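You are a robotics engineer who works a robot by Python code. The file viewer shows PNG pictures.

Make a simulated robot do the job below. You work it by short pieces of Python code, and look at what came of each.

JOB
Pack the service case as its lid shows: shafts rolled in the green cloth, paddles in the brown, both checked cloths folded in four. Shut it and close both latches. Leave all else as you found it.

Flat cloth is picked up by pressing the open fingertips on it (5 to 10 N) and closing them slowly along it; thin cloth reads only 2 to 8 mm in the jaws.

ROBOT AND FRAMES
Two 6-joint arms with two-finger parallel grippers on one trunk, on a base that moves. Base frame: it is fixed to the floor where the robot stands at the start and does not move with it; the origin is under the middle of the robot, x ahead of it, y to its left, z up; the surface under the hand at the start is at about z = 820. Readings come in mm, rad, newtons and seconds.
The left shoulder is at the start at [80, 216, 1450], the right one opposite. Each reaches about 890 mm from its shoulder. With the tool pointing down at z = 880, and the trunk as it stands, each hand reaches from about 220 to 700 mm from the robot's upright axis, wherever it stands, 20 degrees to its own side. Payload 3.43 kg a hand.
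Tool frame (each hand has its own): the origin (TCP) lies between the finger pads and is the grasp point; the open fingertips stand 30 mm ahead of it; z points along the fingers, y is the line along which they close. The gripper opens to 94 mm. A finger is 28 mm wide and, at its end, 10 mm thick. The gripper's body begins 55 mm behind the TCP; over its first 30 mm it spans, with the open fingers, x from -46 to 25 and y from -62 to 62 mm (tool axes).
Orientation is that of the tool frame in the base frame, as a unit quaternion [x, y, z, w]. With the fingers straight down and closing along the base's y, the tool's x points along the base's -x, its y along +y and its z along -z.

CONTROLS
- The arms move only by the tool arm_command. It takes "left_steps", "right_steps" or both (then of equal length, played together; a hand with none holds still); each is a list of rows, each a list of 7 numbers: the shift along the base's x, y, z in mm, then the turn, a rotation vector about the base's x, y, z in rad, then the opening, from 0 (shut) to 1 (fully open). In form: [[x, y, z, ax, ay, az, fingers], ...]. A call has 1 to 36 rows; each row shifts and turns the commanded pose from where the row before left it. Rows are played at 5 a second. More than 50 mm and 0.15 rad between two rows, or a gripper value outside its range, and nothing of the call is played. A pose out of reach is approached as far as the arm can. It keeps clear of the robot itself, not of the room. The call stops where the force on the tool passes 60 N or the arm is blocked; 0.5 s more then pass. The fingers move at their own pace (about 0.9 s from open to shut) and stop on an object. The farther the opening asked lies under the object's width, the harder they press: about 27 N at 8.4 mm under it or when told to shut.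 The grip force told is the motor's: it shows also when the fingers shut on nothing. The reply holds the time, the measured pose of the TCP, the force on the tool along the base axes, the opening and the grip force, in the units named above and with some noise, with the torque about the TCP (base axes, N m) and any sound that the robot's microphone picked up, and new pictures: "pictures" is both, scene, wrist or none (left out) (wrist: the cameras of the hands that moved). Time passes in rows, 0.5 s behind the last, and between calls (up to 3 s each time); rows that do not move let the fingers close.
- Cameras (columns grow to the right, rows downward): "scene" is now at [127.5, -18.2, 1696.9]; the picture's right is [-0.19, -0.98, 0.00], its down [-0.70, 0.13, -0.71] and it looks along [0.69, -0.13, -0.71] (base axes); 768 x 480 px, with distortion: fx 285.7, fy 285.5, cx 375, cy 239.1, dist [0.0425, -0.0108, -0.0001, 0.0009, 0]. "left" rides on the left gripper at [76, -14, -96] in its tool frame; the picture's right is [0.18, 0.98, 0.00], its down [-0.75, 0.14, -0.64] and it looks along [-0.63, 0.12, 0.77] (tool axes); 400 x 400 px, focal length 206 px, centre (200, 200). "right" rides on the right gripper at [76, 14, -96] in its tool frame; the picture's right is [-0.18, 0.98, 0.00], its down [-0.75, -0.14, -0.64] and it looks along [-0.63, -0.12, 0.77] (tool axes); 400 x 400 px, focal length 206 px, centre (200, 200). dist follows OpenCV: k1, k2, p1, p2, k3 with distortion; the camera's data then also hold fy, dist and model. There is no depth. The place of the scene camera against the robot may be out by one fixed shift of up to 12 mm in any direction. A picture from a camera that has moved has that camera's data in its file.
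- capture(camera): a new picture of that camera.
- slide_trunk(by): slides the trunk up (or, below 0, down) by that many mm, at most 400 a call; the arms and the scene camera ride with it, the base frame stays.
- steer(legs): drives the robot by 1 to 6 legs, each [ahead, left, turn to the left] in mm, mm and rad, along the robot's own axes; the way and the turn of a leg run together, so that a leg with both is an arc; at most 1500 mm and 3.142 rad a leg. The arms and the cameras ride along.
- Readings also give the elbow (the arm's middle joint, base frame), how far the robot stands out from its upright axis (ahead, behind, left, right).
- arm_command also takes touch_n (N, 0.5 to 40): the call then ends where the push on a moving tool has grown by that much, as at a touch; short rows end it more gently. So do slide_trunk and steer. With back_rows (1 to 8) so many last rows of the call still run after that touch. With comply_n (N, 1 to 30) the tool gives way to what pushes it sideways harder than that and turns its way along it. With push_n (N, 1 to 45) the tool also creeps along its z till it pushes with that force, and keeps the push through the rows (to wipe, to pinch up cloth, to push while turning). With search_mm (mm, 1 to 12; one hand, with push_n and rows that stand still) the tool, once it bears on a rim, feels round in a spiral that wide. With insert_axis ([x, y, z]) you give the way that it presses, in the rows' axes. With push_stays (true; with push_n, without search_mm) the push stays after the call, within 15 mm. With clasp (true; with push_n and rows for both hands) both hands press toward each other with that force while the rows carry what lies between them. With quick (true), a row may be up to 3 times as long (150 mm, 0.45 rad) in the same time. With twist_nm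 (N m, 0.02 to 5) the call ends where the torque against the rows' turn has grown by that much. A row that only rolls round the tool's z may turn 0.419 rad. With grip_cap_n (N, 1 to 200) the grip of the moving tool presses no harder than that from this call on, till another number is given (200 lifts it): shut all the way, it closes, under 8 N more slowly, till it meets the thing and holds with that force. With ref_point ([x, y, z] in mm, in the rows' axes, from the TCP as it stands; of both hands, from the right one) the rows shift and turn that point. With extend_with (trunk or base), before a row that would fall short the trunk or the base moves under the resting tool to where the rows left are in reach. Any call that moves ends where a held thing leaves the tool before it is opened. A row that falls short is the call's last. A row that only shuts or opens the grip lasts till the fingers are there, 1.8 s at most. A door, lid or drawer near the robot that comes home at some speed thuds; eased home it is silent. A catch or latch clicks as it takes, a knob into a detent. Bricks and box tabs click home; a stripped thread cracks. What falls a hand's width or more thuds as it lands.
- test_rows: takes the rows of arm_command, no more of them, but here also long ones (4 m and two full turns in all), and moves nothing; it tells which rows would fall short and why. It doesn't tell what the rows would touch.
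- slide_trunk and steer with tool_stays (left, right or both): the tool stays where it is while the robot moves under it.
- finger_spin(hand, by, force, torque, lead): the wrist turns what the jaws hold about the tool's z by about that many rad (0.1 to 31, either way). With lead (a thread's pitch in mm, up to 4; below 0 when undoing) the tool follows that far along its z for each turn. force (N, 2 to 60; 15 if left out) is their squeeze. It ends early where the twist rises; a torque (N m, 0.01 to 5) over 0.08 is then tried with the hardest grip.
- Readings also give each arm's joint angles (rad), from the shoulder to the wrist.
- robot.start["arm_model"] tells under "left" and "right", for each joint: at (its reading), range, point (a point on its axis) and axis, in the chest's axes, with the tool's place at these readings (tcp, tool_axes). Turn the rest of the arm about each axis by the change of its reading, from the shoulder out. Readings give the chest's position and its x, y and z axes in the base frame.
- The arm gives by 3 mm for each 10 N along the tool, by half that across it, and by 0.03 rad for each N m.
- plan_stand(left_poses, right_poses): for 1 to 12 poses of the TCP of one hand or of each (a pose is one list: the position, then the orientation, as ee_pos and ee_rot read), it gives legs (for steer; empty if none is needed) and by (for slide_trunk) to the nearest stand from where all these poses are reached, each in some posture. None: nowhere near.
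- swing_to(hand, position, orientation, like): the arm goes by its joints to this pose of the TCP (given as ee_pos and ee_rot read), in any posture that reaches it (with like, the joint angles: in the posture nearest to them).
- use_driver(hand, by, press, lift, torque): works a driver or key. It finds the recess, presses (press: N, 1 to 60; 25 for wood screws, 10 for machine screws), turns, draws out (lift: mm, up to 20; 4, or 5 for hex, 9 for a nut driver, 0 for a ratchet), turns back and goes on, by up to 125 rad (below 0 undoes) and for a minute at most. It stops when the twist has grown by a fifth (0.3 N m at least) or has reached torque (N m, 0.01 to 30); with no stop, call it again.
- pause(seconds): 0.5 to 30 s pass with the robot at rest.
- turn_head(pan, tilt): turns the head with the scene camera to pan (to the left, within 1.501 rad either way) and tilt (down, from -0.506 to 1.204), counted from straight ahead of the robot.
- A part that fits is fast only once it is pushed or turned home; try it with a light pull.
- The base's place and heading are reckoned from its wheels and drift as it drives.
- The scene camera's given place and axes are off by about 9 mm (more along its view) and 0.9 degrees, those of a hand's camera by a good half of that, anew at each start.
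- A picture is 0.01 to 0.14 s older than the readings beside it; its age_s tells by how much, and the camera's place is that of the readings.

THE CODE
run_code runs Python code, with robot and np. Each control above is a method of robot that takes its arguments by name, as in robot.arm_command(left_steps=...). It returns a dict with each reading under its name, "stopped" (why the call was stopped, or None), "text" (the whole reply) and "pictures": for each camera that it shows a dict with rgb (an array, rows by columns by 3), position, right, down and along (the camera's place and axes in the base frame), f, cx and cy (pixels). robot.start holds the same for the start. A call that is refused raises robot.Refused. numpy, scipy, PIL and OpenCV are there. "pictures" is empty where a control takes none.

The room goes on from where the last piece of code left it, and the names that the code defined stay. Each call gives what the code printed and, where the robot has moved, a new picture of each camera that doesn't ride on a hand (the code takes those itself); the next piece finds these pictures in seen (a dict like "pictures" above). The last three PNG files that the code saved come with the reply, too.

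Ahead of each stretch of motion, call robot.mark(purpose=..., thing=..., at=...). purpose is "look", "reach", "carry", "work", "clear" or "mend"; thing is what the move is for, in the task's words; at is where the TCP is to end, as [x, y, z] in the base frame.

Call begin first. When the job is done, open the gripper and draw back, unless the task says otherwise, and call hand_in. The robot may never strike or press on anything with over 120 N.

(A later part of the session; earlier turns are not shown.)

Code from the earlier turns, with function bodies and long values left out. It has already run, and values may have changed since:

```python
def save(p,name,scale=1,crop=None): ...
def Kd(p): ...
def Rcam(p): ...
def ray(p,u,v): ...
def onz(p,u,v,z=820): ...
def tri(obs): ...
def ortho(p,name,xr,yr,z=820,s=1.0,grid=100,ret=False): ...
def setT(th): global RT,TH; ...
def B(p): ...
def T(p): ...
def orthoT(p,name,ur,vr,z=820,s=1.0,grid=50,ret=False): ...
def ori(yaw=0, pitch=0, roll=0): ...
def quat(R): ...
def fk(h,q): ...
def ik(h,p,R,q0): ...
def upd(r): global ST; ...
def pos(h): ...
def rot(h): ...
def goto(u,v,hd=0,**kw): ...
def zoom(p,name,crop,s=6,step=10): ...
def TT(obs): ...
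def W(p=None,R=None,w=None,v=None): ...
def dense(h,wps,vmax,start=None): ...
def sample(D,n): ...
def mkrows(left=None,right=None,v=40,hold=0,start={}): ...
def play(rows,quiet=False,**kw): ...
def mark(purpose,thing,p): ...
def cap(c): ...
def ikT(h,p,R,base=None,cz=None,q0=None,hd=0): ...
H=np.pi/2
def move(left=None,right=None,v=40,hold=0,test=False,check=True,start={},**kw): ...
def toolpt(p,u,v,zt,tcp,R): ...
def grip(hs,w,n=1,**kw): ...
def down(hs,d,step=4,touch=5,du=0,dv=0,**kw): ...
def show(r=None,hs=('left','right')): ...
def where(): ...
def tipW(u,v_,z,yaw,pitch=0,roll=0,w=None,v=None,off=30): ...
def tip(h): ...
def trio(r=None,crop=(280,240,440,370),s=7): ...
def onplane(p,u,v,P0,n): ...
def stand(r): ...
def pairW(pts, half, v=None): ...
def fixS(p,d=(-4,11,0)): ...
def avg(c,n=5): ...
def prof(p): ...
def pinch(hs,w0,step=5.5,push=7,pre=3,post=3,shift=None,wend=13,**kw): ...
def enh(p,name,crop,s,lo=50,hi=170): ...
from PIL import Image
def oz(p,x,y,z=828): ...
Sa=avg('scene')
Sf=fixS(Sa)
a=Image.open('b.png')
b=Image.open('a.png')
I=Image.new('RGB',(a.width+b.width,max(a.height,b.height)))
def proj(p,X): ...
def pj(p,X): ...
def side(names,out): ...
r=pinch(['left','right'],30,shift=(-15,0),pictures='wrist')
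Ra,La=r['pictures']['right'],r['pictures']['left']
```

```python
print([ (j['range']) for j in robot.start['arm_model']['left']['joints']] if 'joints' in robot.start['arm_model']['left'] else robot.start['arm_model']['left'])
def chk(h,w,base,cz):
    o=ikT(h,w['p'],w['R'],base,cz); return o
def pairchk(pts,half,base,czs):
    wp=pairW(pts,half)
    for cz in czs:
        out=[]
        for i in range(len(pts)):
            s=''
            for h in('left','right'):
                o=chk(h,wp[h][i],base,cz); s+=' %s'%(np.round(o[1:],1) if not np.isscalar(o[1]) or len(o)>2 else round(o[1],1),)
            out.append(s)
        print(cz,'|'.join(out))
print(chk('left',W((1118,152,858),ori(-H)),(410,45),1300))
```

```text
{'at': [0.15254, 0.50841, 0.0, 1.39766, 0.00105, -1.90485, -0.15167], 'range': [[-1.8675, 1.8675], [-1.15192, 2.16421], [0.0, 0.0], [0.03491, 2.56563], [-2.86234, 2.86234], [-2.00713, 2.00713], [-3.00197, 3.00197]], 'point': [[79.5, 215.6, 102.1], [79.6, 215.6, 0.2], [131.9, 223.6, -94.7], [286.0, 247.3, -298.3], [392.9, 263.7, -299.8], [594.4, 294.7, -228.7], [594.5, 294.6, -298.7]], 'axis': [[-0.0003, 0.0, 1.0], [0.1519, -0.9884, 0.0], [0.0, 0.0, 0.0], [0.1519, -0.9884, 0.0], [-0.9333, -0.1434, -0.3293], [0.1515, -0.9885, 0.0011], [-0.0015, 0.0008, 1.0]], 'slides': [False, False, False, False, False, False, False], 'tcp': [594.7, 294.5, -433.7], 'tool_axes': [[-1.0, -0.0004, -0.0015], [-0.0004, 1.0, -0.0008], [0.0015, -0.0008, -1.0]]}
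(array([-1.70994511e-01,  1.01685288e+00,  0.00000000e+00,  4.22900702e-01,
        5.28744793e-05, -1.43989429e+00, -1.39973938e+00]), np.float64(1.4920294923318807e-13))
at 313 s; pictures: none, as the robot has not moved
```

```python
def pairchk(pts,half,base,czs):
    wp=pairW(pts,half)
    for cz in czs:
        out=[]
        for i in range(len(pts)):
            s=''
            for h in('left','right'):
                q,e=chk(h,wp[h][i],base,cz); s+=' %4.1f(%.2f,%.2f)'%(e,q[3],q[5])
            out.append(s)
        print(cz,'|'.join(out))
def onechk(h,ws,base,czs):
    for cz in czs:
        print(h,cz,'|'.join(' %4.1f(%.2f,%.2f,%.2f)'%((lambda o:(o[1],o[0][1],o[0][3],o[0][5]))(chk(h,w,base,cz))) for w in ws))
czs=[1450,1400,1350,1300]
pairchk([(1135,67,1200,.05,.9),(1072,67,1080,.05,.6),(990,67,950,.05,.6),(955,67,910,.05,1.2)],85,(415,45),czs)
pairchk([(1118,67,828,.05,0.03),(1080,67,950,.05,0),(1030,67,950,.05,0.0),(990,67,860,.05,0)],85,(415,45),czs)
onechk('right',[W((783,-21,858),ori(H+.4)),W((783,-21,930),ori(H+.4,.1)),W((960,60,970),ori(H,.2)),W((1030,67,865),ori(H+.05))],(415,45),czs)
onechk('left',[W((820,21,858),ori(-H+.2)),W((820,21,930),ori(-H+.2,.1)),W((960,60,970),ori(-H,.2)),W((1030,67,865),ori(-H+.05))],(415,45),czs)
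```

```text
1450   0.0(1.81,-1.46)  0.0(1.75,-1.42)|  0.0(1.77,-1.58)  0.0(1.71,-1.55)|  0.0(1.79,-1.29)  0.0(1.72,-1.27)|  0.0(1.60,-0.53)  0.0(1.56,-0.49)
1400   0.0(1.85,-1.58)  0.0(1.78,-1.54)|  0.0(1.84,-1.71)  0.0(1.77,-1.68)|  0.0(1.91,-1.44)  0.0(1.85,-1.42)|  0.0(1.79,-0.61)  0.0(1.75,-0.58)
1350   0.0(1.86,-1.69)  0.0(1.80,-1.65)|  0.0(1.88,-1.84)  0.0(1.81,-1.81)|  0.0(2.01,-1.59)  0.0(1.94,-1.57)|  0.0(1.95,-0.71)  0.0(1.91,-0.69)
1300   0.0(1.85,-1.79)  0.0(1.79,-1.74)|  0.0(1.90,-1.96)  0.0(1.84,-1.92)|  0.0(2.09,-1.74)  0.0(2.02,-1.72)|  0.0(2.10,-0.83)  0.0(2.05,-0.81)
1450  37.7(0.22,-0.97) 49.2(0.22,-0.94)|  0.0(0.87,-1.61)  0.0(0.70,-1.53)|  0.0(1.20,-1.76)  0.0(1.09,-1.71)|  0.0(1.12,-1.55)  0.0(1.01,-1.51)
1400  17.6(0.22,-1.09) 29.3(0.22,-1.06)|  0.0(1.03,-1.77)  0.0(0.89,-1.71)|  0.0(1.32,-1.90)  0.0(1.22,-1.86)|  0.0(1.29,-1.72)  0.0(1.19,-1.68)
1350   0.7(0.22,-1.22) 12.3(0.22,-1.19)|  0.0(1.13,-1.90)  0.0(1.01,-1.85)|  5.4(1.41,-2.01)  0.0(1.31,-1.99)|  0.0(1.42,-1.86)  0.0(1.33,-1.83)
1300   0.0(0.68,-1.54)  0.0(0.38,-1.39)|  4.0(1.20,-2.01)  0.0(1.09,-1.97)| 33.5(1.48,-2.01) 23.6(1.37,-2.01)|  0.0(1.53,-2.00)  0.0(1.44,-1.97)
right 1450   0.0(-0.09,1.70,-1.61)|  0.0(-0.13,1.96,-1.75)|  0.0(0.37,1.45,-1.65)| 11.0(0.89,0.22,-1.07)
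right 1400   0.0(-0.08,1.86,-1.77)|  0.0(-0.09,2.09,-1.91)|  0.0(0.40,1.57,-1.79)|  0.0(0.78,0.59,-1.37)
right 1350   0.0(-0.06,1.99,-1.93)| 11.3(-0.07,2.22,-2.01)|  0.0(0.45,1.66,-1.93)|  0.0(0.72,0.86,-1.58)
right 1300  14.2(-0.06,2.12,-2.01)| 37.9(-0.09,2.34,-2.01)| 10.9(0.49,1.73,-2.01)|  0.0(0.72,1.02,-1.74)
left 1450   0.0(0.14,1.45,-1.58)|  0.0(0.09,1.72,-1.74)|  0.0(0.33,1.51,-1.66)|  0.5(0.88,0.22,-1.10)
left 1400   0.0(0.13,1.61,-1.74)|  0.0(0.12,1.85,-1.89)|  0.0(0.37,1.62,-1.81)|  0.0(0.69,0.77,-1.46)
left 1350   0.0(0.15,1.74,-1.89)|  6.4(0.15,1.96,-2.01)|  0.0(0.42,1.71,-1.95)|  0.0(0.65,0.98,-1.64)
left 1300   7.1(0.17,1.86,-2.01)| 33.6(0.15,2.08,-2.01)| 14.6(0.45,1.79,-2.01)|  0.0(0.66,1.13,-1.79)
at 313 s; pictures: none, as the robot has not moved
```

```python
mark('carry','green cloth',(800,95,1210))
half=84.5
wp=pairW([(700,29,850,0,0,0,14),(690,28,930,0,0.1,0,30),(700,22,1040,0.01,0.45,0,40),(740,15,1130,0.03,0.75,0,40),(820,10,1200,0.05,0.9,0,30)],half)
r=move(**wp,hold=4,pictures='both')
Ra,La,Sa=r['pictures']['right'],r['pictures']['left'],r['pictures']['scene']
Image.fromarray(np.hstack([La['rgb'],Ra['rgb']])).resize((1600,800),Image.LANCZOS).save('lr.png')
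enh(Sa,'s.png',(270,150,440,330),6,20,190)
```

```text
TEST: left hand would fall short: row 11 (row 11: joint 3 at its end (1 is at the shoulder); short by 11.0 mm and 0.035 rad; another posture of the arm reaches the last pose; with extend_with the robot looks for a place from which the rows are in reach)
Traceback (most recent call last):
  File "code88", line 4, in <module>
    r=move(**wp,hold=4,pictures='both')
  File "code8", line 8, in move
    print('TEST:',t['text']); raise RuntimeError('rows fall short')
                              ^^^^^^^^^^^^^^^^^^^^^^^^^^^^^^^^^^^^^
RuntimeError: rows fall short
at 313 s; pictures: scene
```

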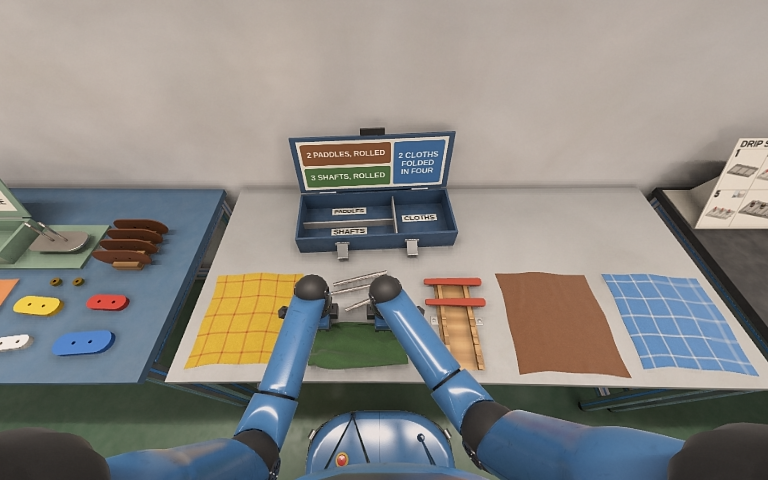

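```python
wp=pairW([(700,29,850,0,0,0,14),(700,28,930,0,0.1,0,30),(730,22,1040,0.01,0.45,0,40),(785,15,1135,0.03,0.75,0,40),(850,10,1200,0.05,0.9,0,30)],half)
r=move(**wp,hold=4,pictures='both')
Ra,La,Sa=r['pictures']['right'],r['pictures']['left'],r['pictures']['scene']
Image.fromarray(np.hstack([La['rgb'],Ra['rgb']])).resize((1600,800),Image.LANCZOS).save('lr.png')
enh(Sa,'s.png',(270,150,440,330),6,20,190)
```

```text
left uvz [ 821.9   93.7 1215.1] z [ 0.78  0.04 -0.63] y [0.63 0.03 0.78] F [-2.4 -5.9 -0.5] w 2.1 g 3.2 q [-0.3   0.17  0.    2.39 -0.27 -1.7  -1.38]
right uvz [ 830.3  -76.5 1214.3] z [ 0.78  0.03 -0.63] y [-0.63 -0.03 -0.78] F [ 0.4  1.5 -0.1] w 2.1 g 27.2 q [-0.53  0.26  0.    2.26 -0.37 -1.67 -1.3 ]
at 317 s; pictures: scene, lr.png, s.png
```

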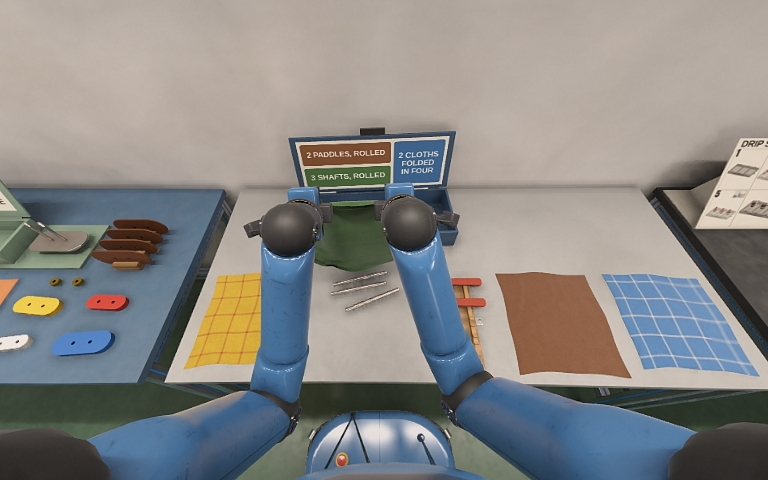

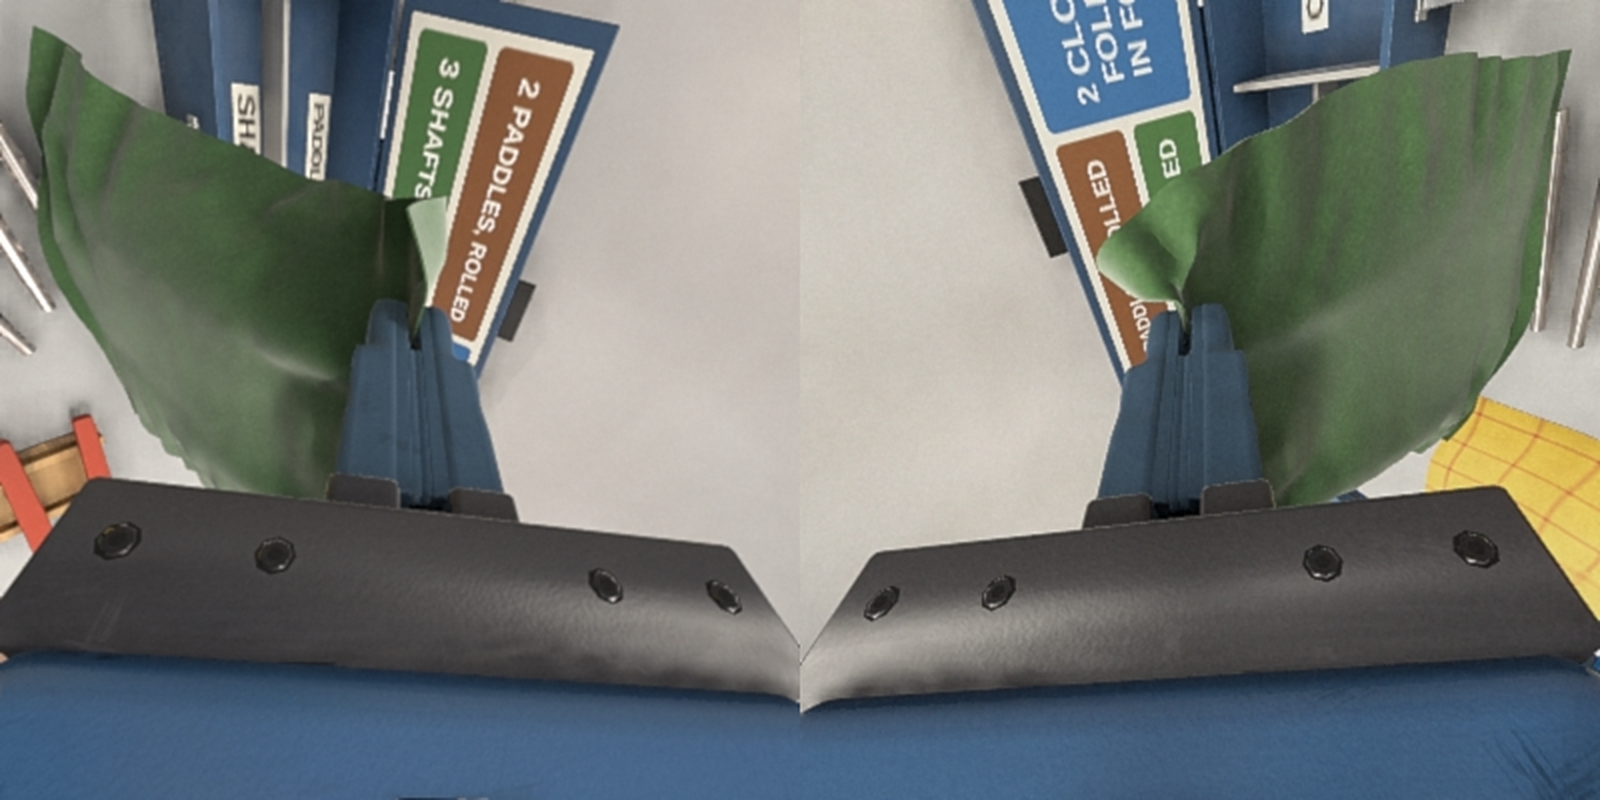

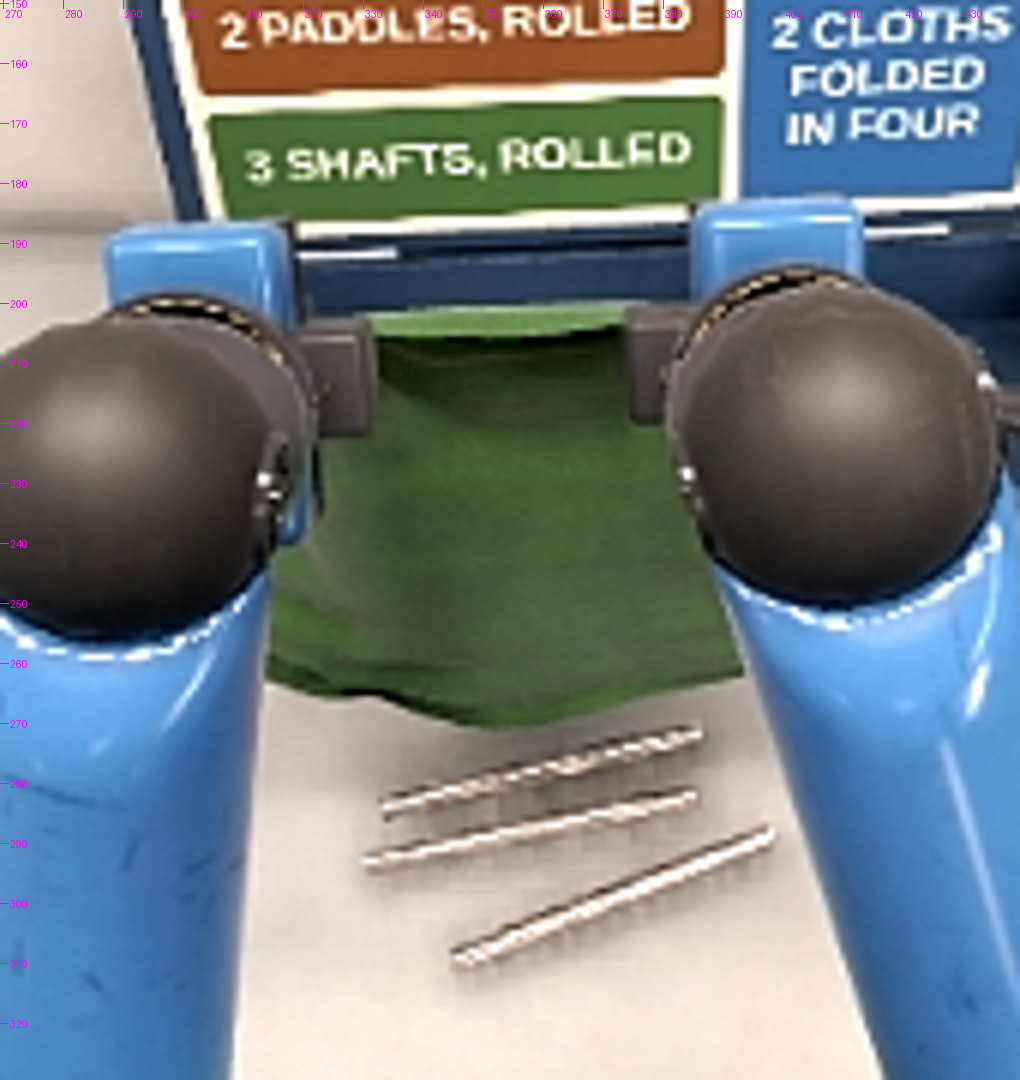

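```python
Ra=avg('right'); La=avg('left')
enh(La,'/tmp/a.png',(0,0,130,260),4,10,170); enh(Ra,'/tmp/b.png',(270,0,400,260),4,10,170); side(['/tmp/a.png','/tmp/b.png'],'a.png')
print(tip('left'),tip('right'))
print('left corner',TT([(La,18,13),(Ra,310,226)]),TT([(La,18,13),(Ra,325,219)]))
print('right corner',TT([(La,93,242),(Ra,385,25)]),TT([(La,80,222),(Ra,385,25)]))
```

```text
[ 845.18774638   94.80130523 1196.26712618] [ 853.66955254  -75.49597976 1195.49637607]
left corner (array([833.2, 150. , 992. ]), array([9.4, 9.4])) (array([832.2, 148.7, 964.4]), array([0.2, 0.2]))
right corner (array([ 830.2, -128.6, 1031.8]), array([8.9, 8.9])) (array([ 840.1, -123.8,  983.9]), array([4.4, 4.4]))
at 321 s; pictures: a.png, b.png, a.png
```

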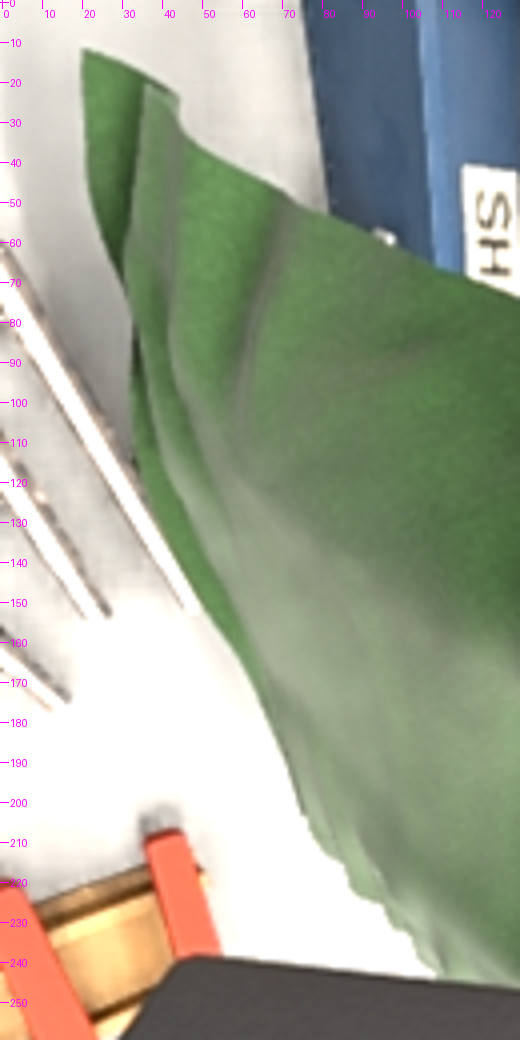

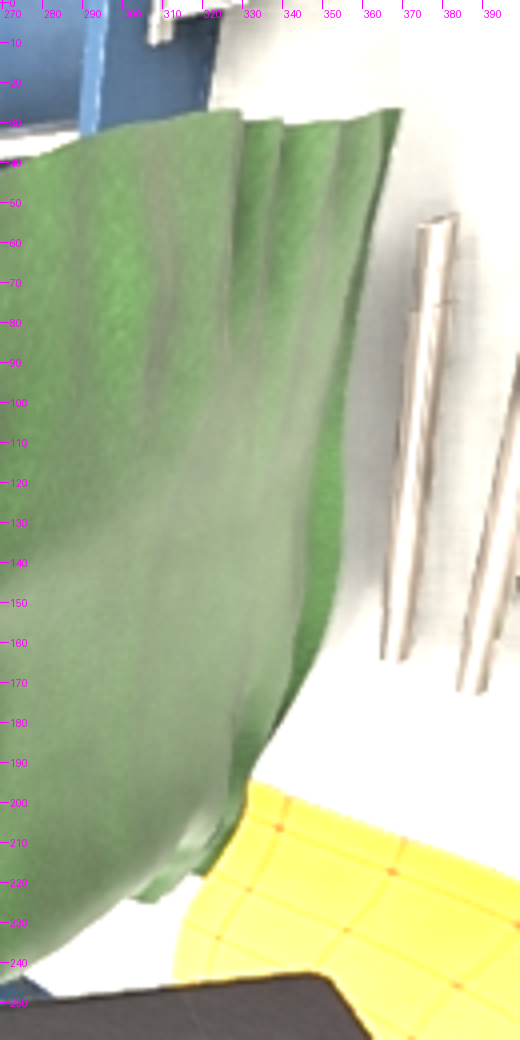

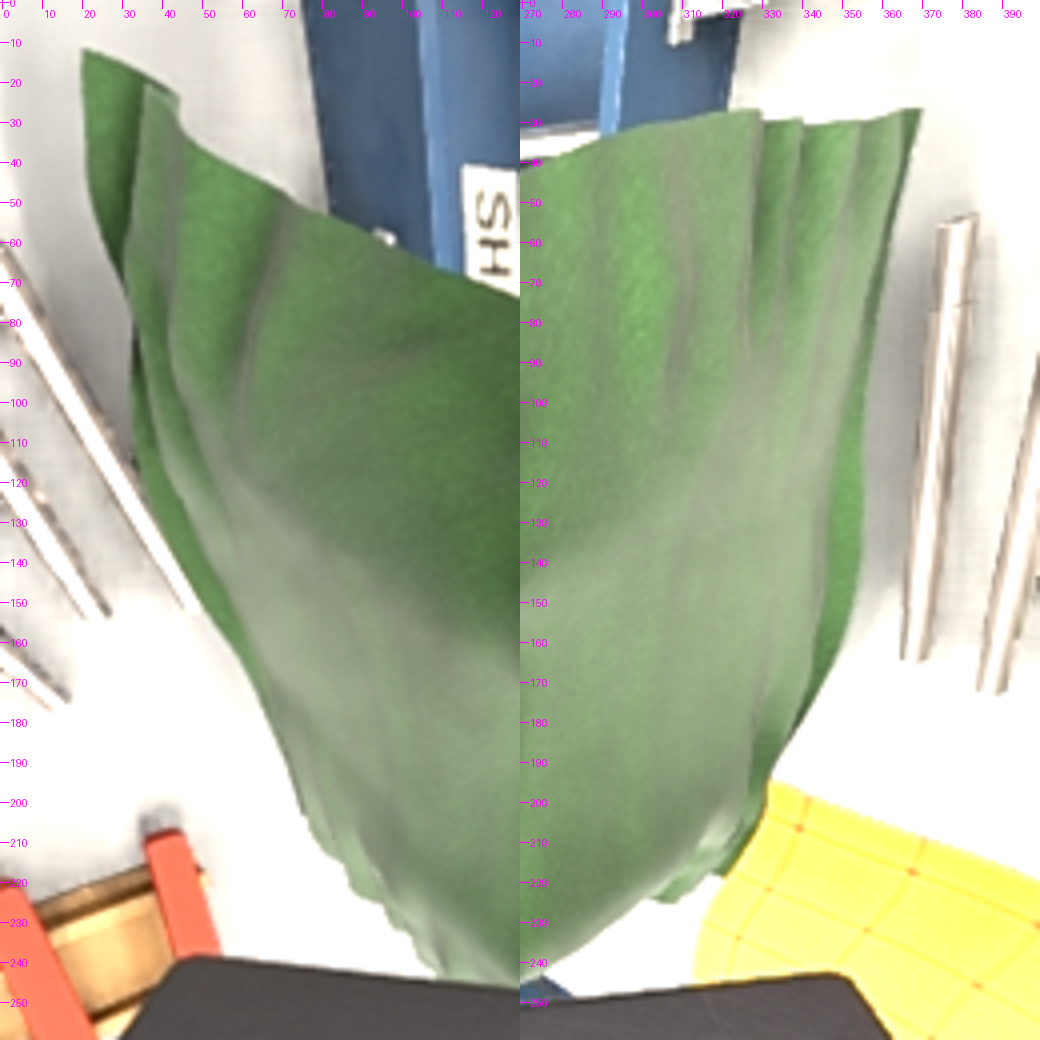

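```python
Sa=avg('scene'); Sf=fixS(Sa)
print('right corner',TT([(La,77,203),(Ra,370,26)]),TT([(La,75,198),(Ra,370,26)]))
print('left corner',TT([(La,20,12),(Ra,321,219)]))
for u in (825,840,855): print(u,T(onplane(Sf,353,271,B((u,0,0)),B((1,0,0)))).round(1),T(onplane(La,48,150,B((u,0,0)),B((1,0,0)))).round(1),T(onplane(Ra,355,130,B((u,0,0)),B((1,0,0)))).round(1))
print(TT([(Sf,353,271),(La,40,135)]),TT([(Sf,353,271),(Ra,355,135)]),TT([(Sf,353,271),(La,34,118)]),TT([(Sf,353,271),(Ra,354,145)]))
```

```text
right corner (array([ 862.5, -119.5,  940.9]), array([0.3, 0.3])) (array([ 866.5, -118. ,  927.4]), array([0.3, 0.3]))
left corner (array([835.5, 149.9, 966.8]), array([1.9, 1.9]))
825 [ 825.  -216.8  887.9] [ 825.  -365.6  755. ] [ 825.  -236.7  883.2]
840 [ 840.  -219.1  861.2] [ 840.  -426.6  653.1] [ 840.  -223.6  846.4]
855 [ 855.  -221.4  834.5] [ 855.  -487.7  551.2] [ 855.  -210.4  809.5]
(array([820.4,  29.9, 957.6]), array([7., 7.])) (array([863.4,  39. , 863.2]), array([2.7, 2.7])) (array([834.8,  34.9, 921.4]), array([1.4, 1.4])) (array([848.5,  37.9, 894.8]), array([0.3, 0.3]))
at 321 s; pictures: none, as the robot has not moved
```

```python
mark('carry','green cloth',(930,147,922))
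r=goto(420,40); show(r); where()
wp=pairW([(1060,70,1180,0.05,0.85,0,40),(1136,63,1135,0.05,0.75,0,25),(1136,63,1108,0.05,0.7,0,14)],half)
r=move(**wp,hold=3,pictures='both')
Ra,La,Sa=r['pictures']['right'],r['pictures']['left'],r['pictures']['scene']
Image.fromarray(np.hstack([La['rgb'],Ra['rgb']])).resize((1600,800),Image.LANCZOS).save('lr.png')
enh(Sa,'s.png',(270,150,480,330),6,20,190)
```

```text
left uvz [ 953.6  177.4 1214.3] z [ 0.78  0.04 -0.63] y [0.63 0.04 0.78] F [-4.7 -5.6 -0.4] w 2.1 g 3.6 q [-0.3   0.17  0.    2.39 -0.27 -1.69 -1.38]
right uvz [ 961.9    6.8 1214.1] z [ 0.78  0.03 -0.63] y [-0.63 -0.03 -0.78] F [-0.8  1.3  0.2] w 2.1 g 27.2 q [-0.52  0.26  0.    2.26 -0.37 -1.67 -1.3 ]
base [426.  46.] 0.0 chest z 1449.4 t 323.1
left uvz [1111.   146.1 1131.1] z [ 0.64  0.03 -0.77] y [0.77 0.04 0.64] F [ 0.4 -6.  -0.5] w 2.1 g 3.7 q [-0.24  0.49  0.    1.66 -0.19 -1.47 -1.32]
right uvz [1120.1  -23.3 1131.2] z [ 0.64  0.04 -0.77] y [-0.77 -0.04 -0.64] F [ 1.4 -0.1 -0.9] w 2.1 g 26.7 q [-0.29  0.53  0.    1.58 -0.15 -1.43 -1.37]
at 326 s; pictures: scene, lr.png, s.png
```

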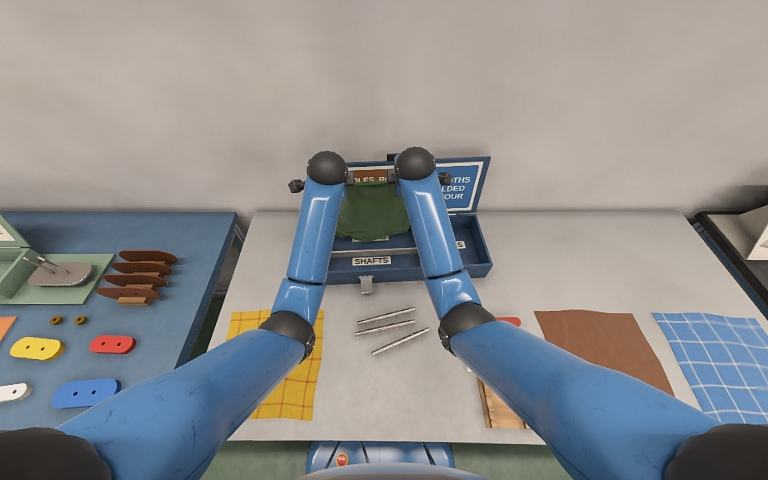

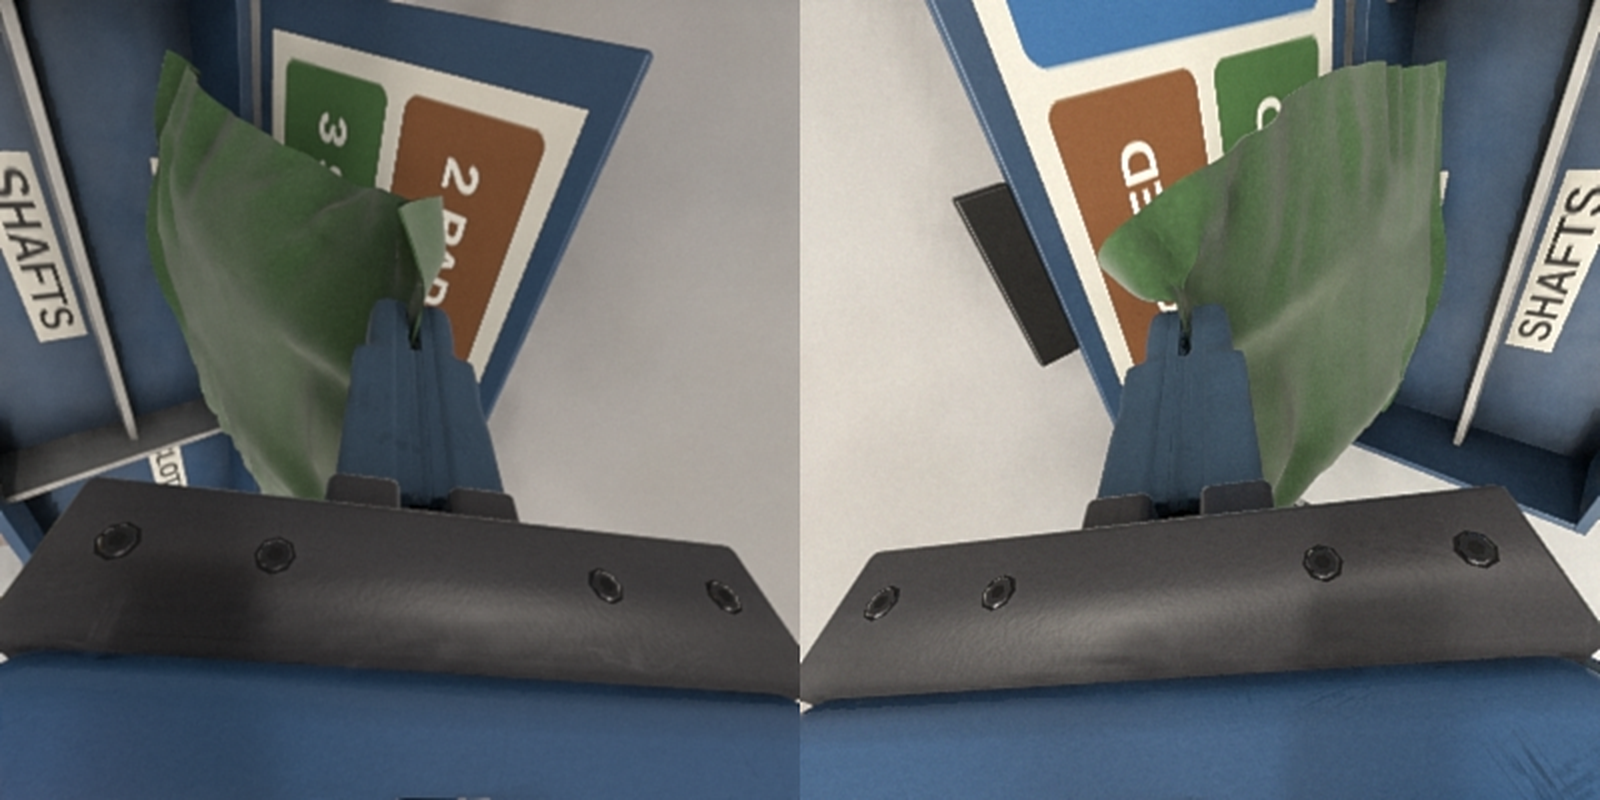

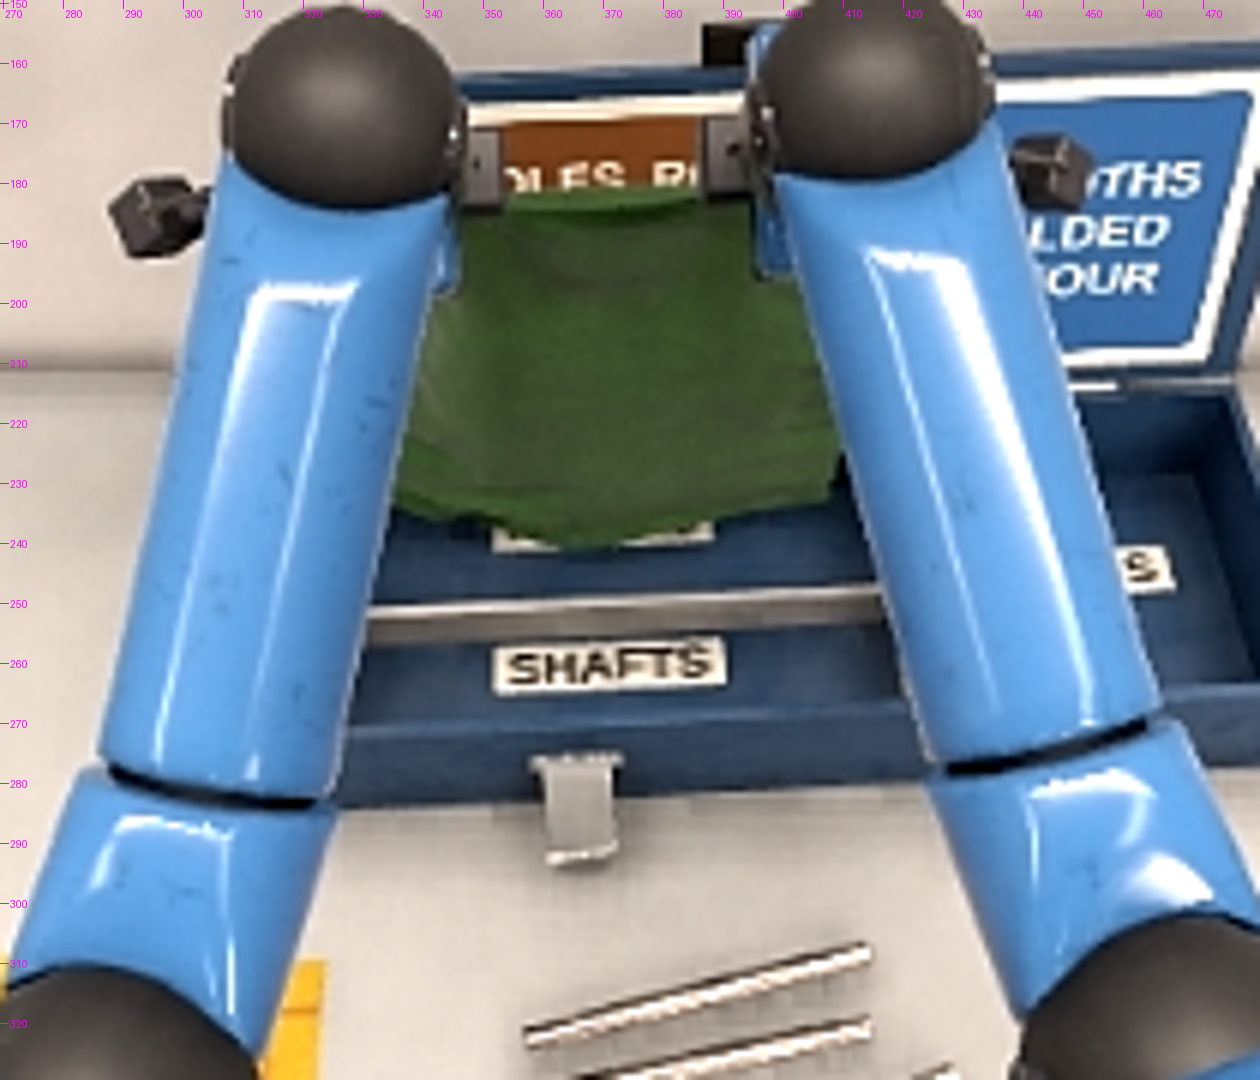

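```python
Ra=avg('right'); La=avg('left'); Sa=avg('scene'); Sf=fixS(Sa,(-6,11,0))
orthoT(La,'/tmp/a.png',(940,1200),(-140,260),z=861,s=2,grid=20)
orthoT(Ra,'/tmp/b.png',(940,1200),(-140,260),z=861,s=2,grid=20)
side(['/tmp/a.png','/tmp/b.png'],'a.png')
orthoT(Sf,'s.png',(720,1200),(-140,260),z=828,s=2.2,grid=20)
print('label corners',TT([(La,44,167),(Ra,375,86)]),TT([(La,20,170),(Ra,400,86)]),TT([(La,14,77),(Ra,375,175)]))
```

```text
label corners (array([1072. ,   -1.1,  828. ]), array([4.8, 4.8])) (array([1044.2,   -1.3,  826.6]), array([7.8, 7.8])) (array([1047.3,  128.8,  829. ]), array([13.8, 13.8]))
at 327 s; pictures: b.png, a.png, s.png
```

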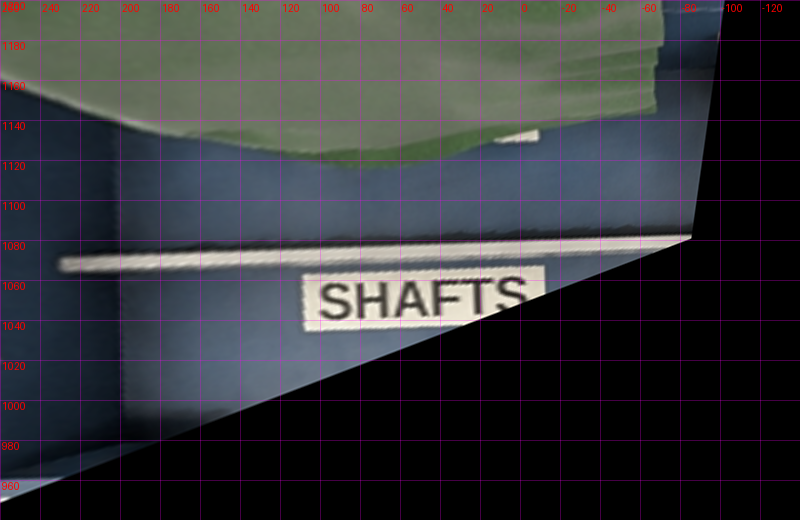

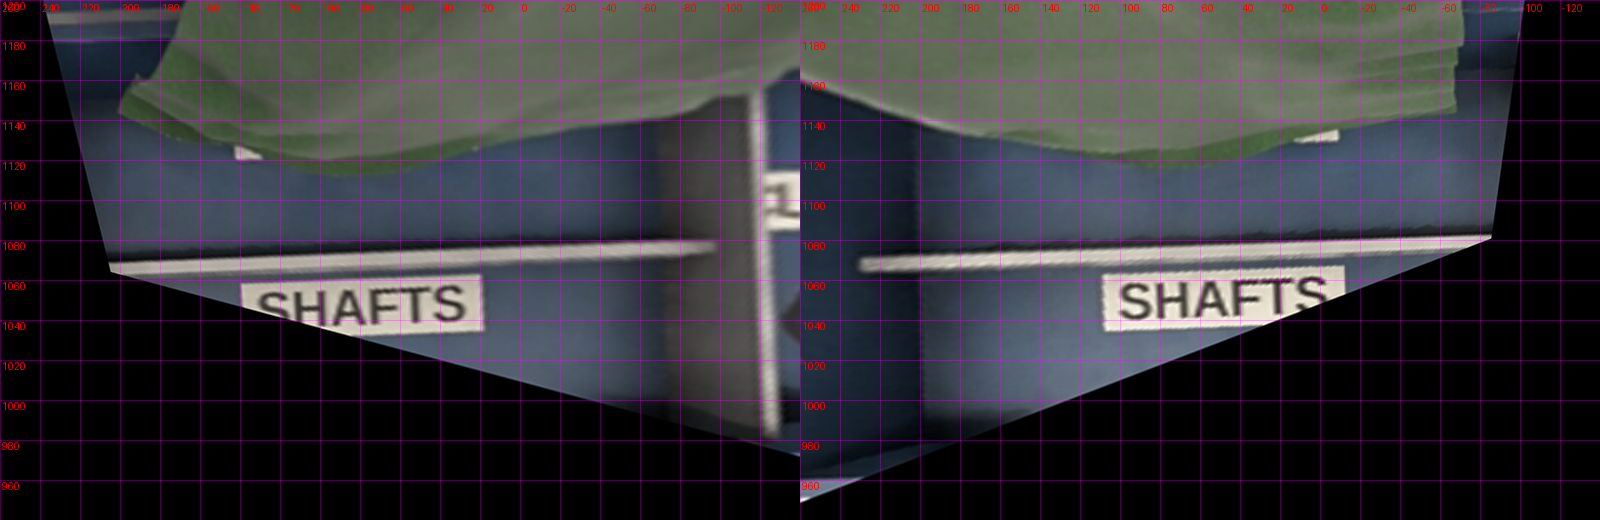

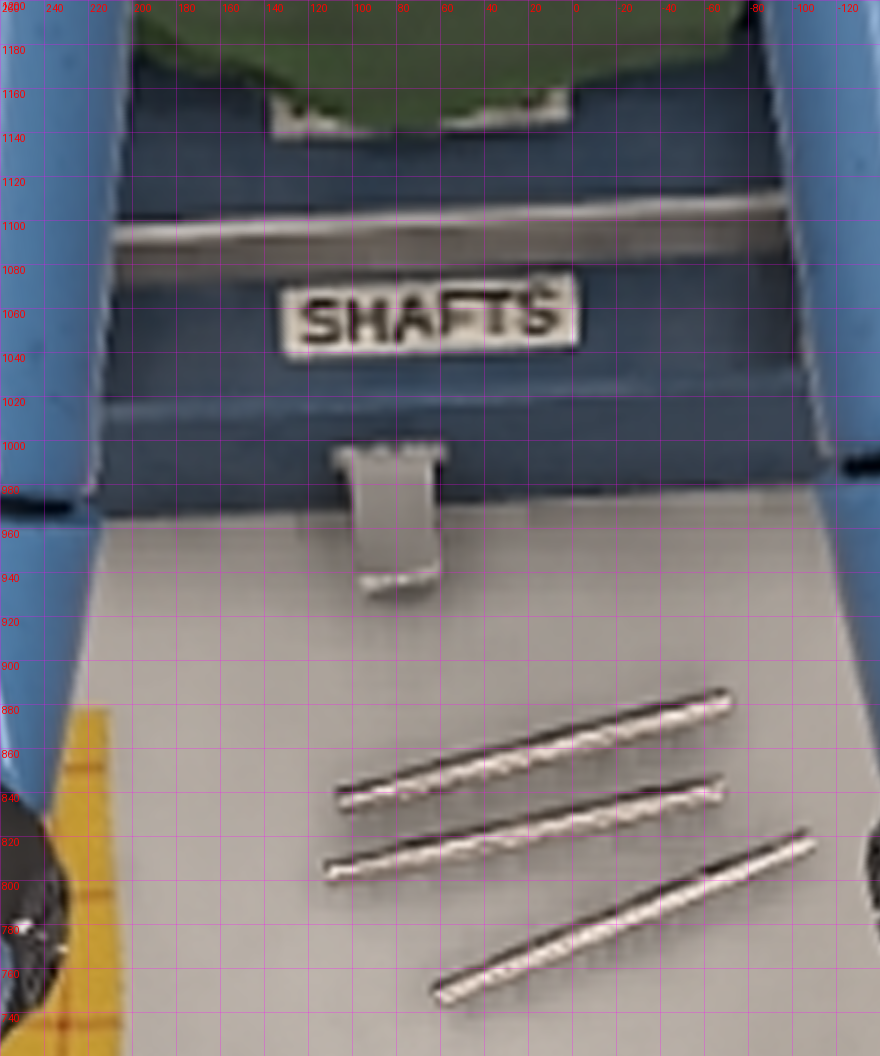

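```python
wp=pairW([(1102,63,1088,0.05,0.65,0,16),(1062,63,1058,0.05,0.6,0,18),(1036,63,998,0.05,0.6,0,18),(992,63,934,0.05,0.75,0,18),(972,63,922,0.05,1.0,0,12)],half)
r=move(**wp,hold=2,pictures='both')
Ra,La,Sa=r['pictures']['right'],r['pictures']['left'],r['pictures']['scene']
Image.fromarray(np.hstack([La['rgb'],Ra['rgb']])).resize((1600,800),Image.LANCZOS).save('lr.png')
enh(Sa,'s.png',(300,200,460,320),8,10,170)
```

```text
left uvz [943.4 145.9 938.4] z [ 0.84  0.05 -0.54] y [0.54 0.02 0.84] F [-2.3 -4.3 -0.6] w 2.1 g 3.5 q [-0.42 -0.17  0.    1.74 -0.63 -0.73 -0.81]
right uvz [950.9 -21.8 938. ] z [ 0.84  0.04 -0.54] y [-0.54 -0.03 -0.84] F [ 1.8  0.4 -1.1] w 2.1 g 26.9 q [-0.48 -0.12  0.    1.69 -0.58 -0.7  -0.87]
at 331 s; pictures: scene, lr.png, s.png
```

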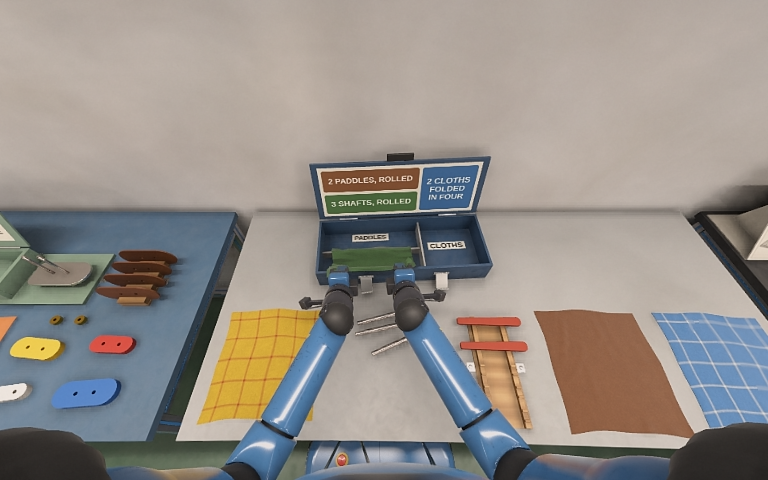

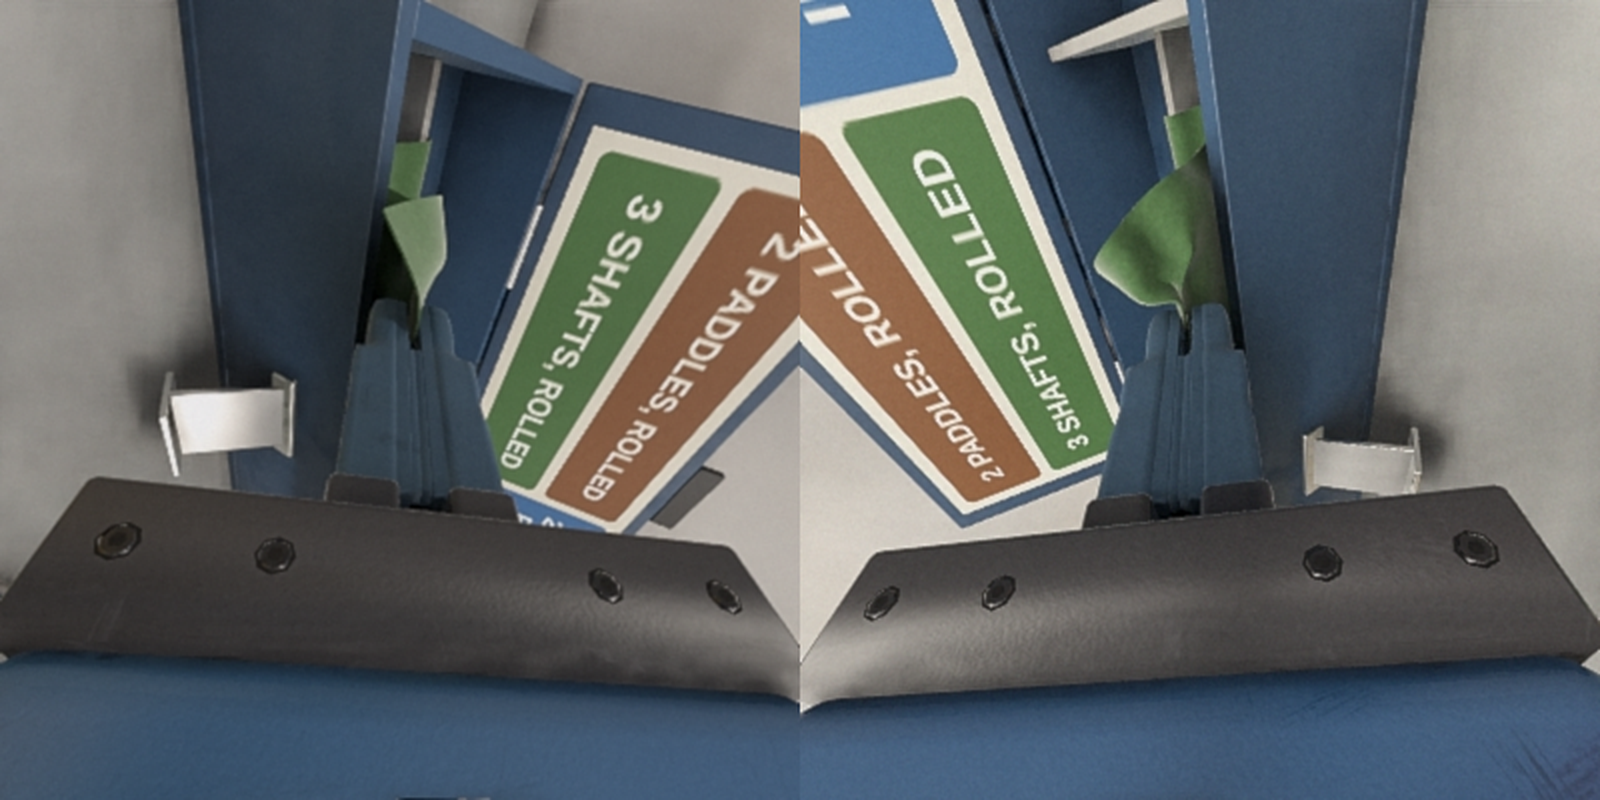

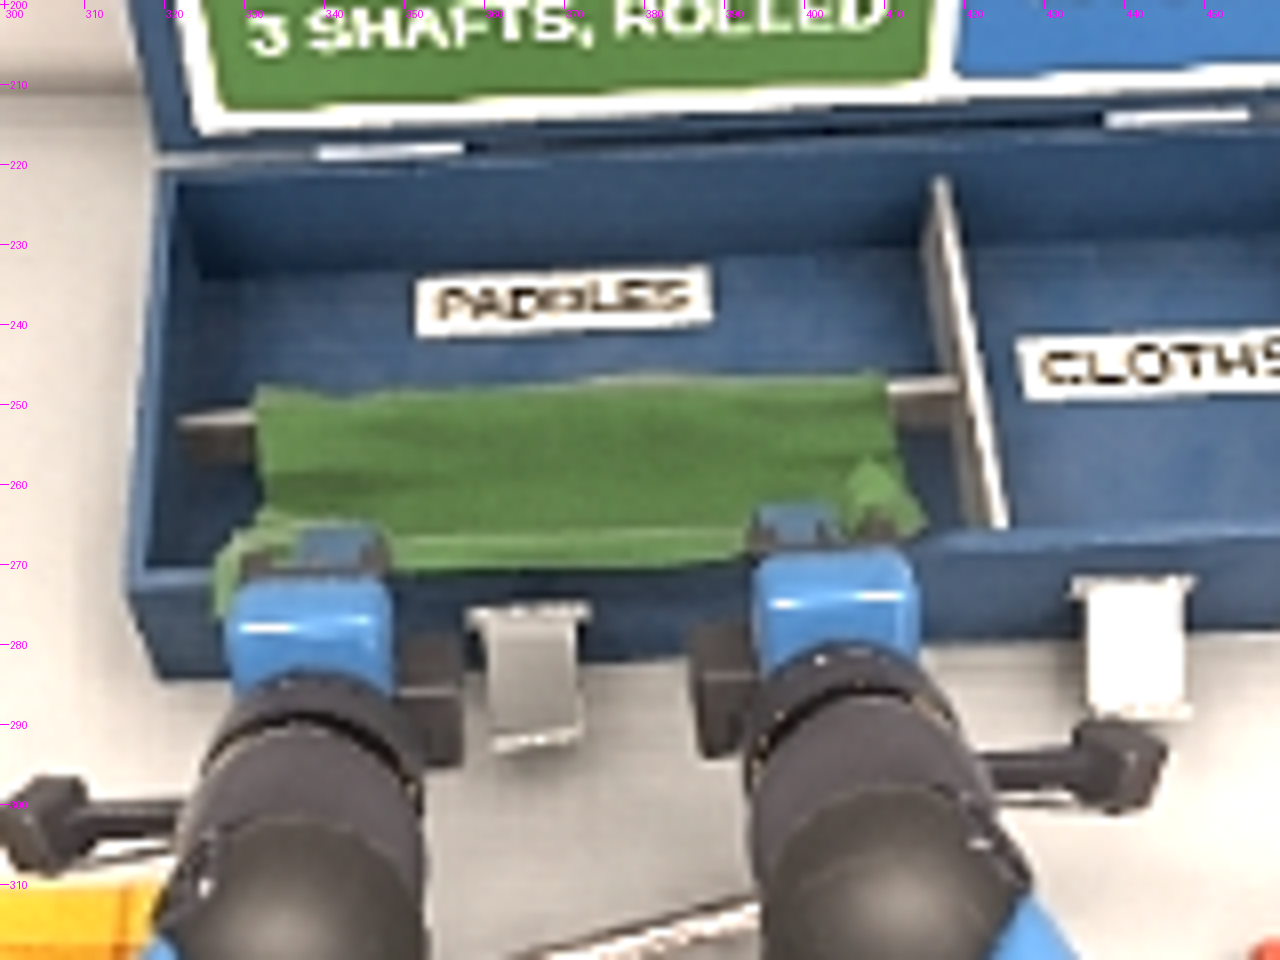

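```python
wp=pairW([(960,63,910,0.05,1.2,0,10)],half)
r=move(**wp,hold=1,quiet=True)
r=grip('right',28,2,quiet=True)
mark('reach','shaft',(860,5,855))
r=move(right=[tipW(928,-23,918,H+0.05,1.15,0,28,15),tipW(880,-10,905,H+0.18,0.5,0,28,25),tipW(860,3,880,H+0.25,0.0,0,28,20)],hold=1,pictures='both')
Ra,Sa=r['pictures']['right'],r['pictures']['scene']; La=cap('left')
Image.fromarray(np.hstack([La['rgb'],Ra['rgb']])).resize((1600,800),Image.LANCZOS).save('lr.png')
enh(Sa,'s.png',(300,200,460,360),7,10,170); show()
```

```text
right uvz [860.4   3.2 910. ] z [ 0.    0.01 -1.  ] y [-0.97 -0.24 -0.  ] F [ 0.3  1.6 -1. ] w 28.3 g 0.1 q [-0.46  0.12  0.    1.64  0.   -1.75 -1.36]
left uvz [928.3 145.8 921.1] z [ 0.93  0.04 -0.36] y [0.36 0.01 0.93] F [-3.5 -6.   0. ] w 2.1 g 3.5 q [-0.48 -0.22  0.    1.62 -1.14 -0.54 -0.29]
right uvz [860.4   3.2 910. ] z [ 0.    0.01 -1.  ] y [-0.97 -0.24 -0.  ] F [ 0.3  1.6 -1. ] w 28.3 g 0.1 q [-0.46  0.12  0.    1.64  0.   -1.75 -1.36]
at 336 s; pictures: scene, lr.png, s.png
```

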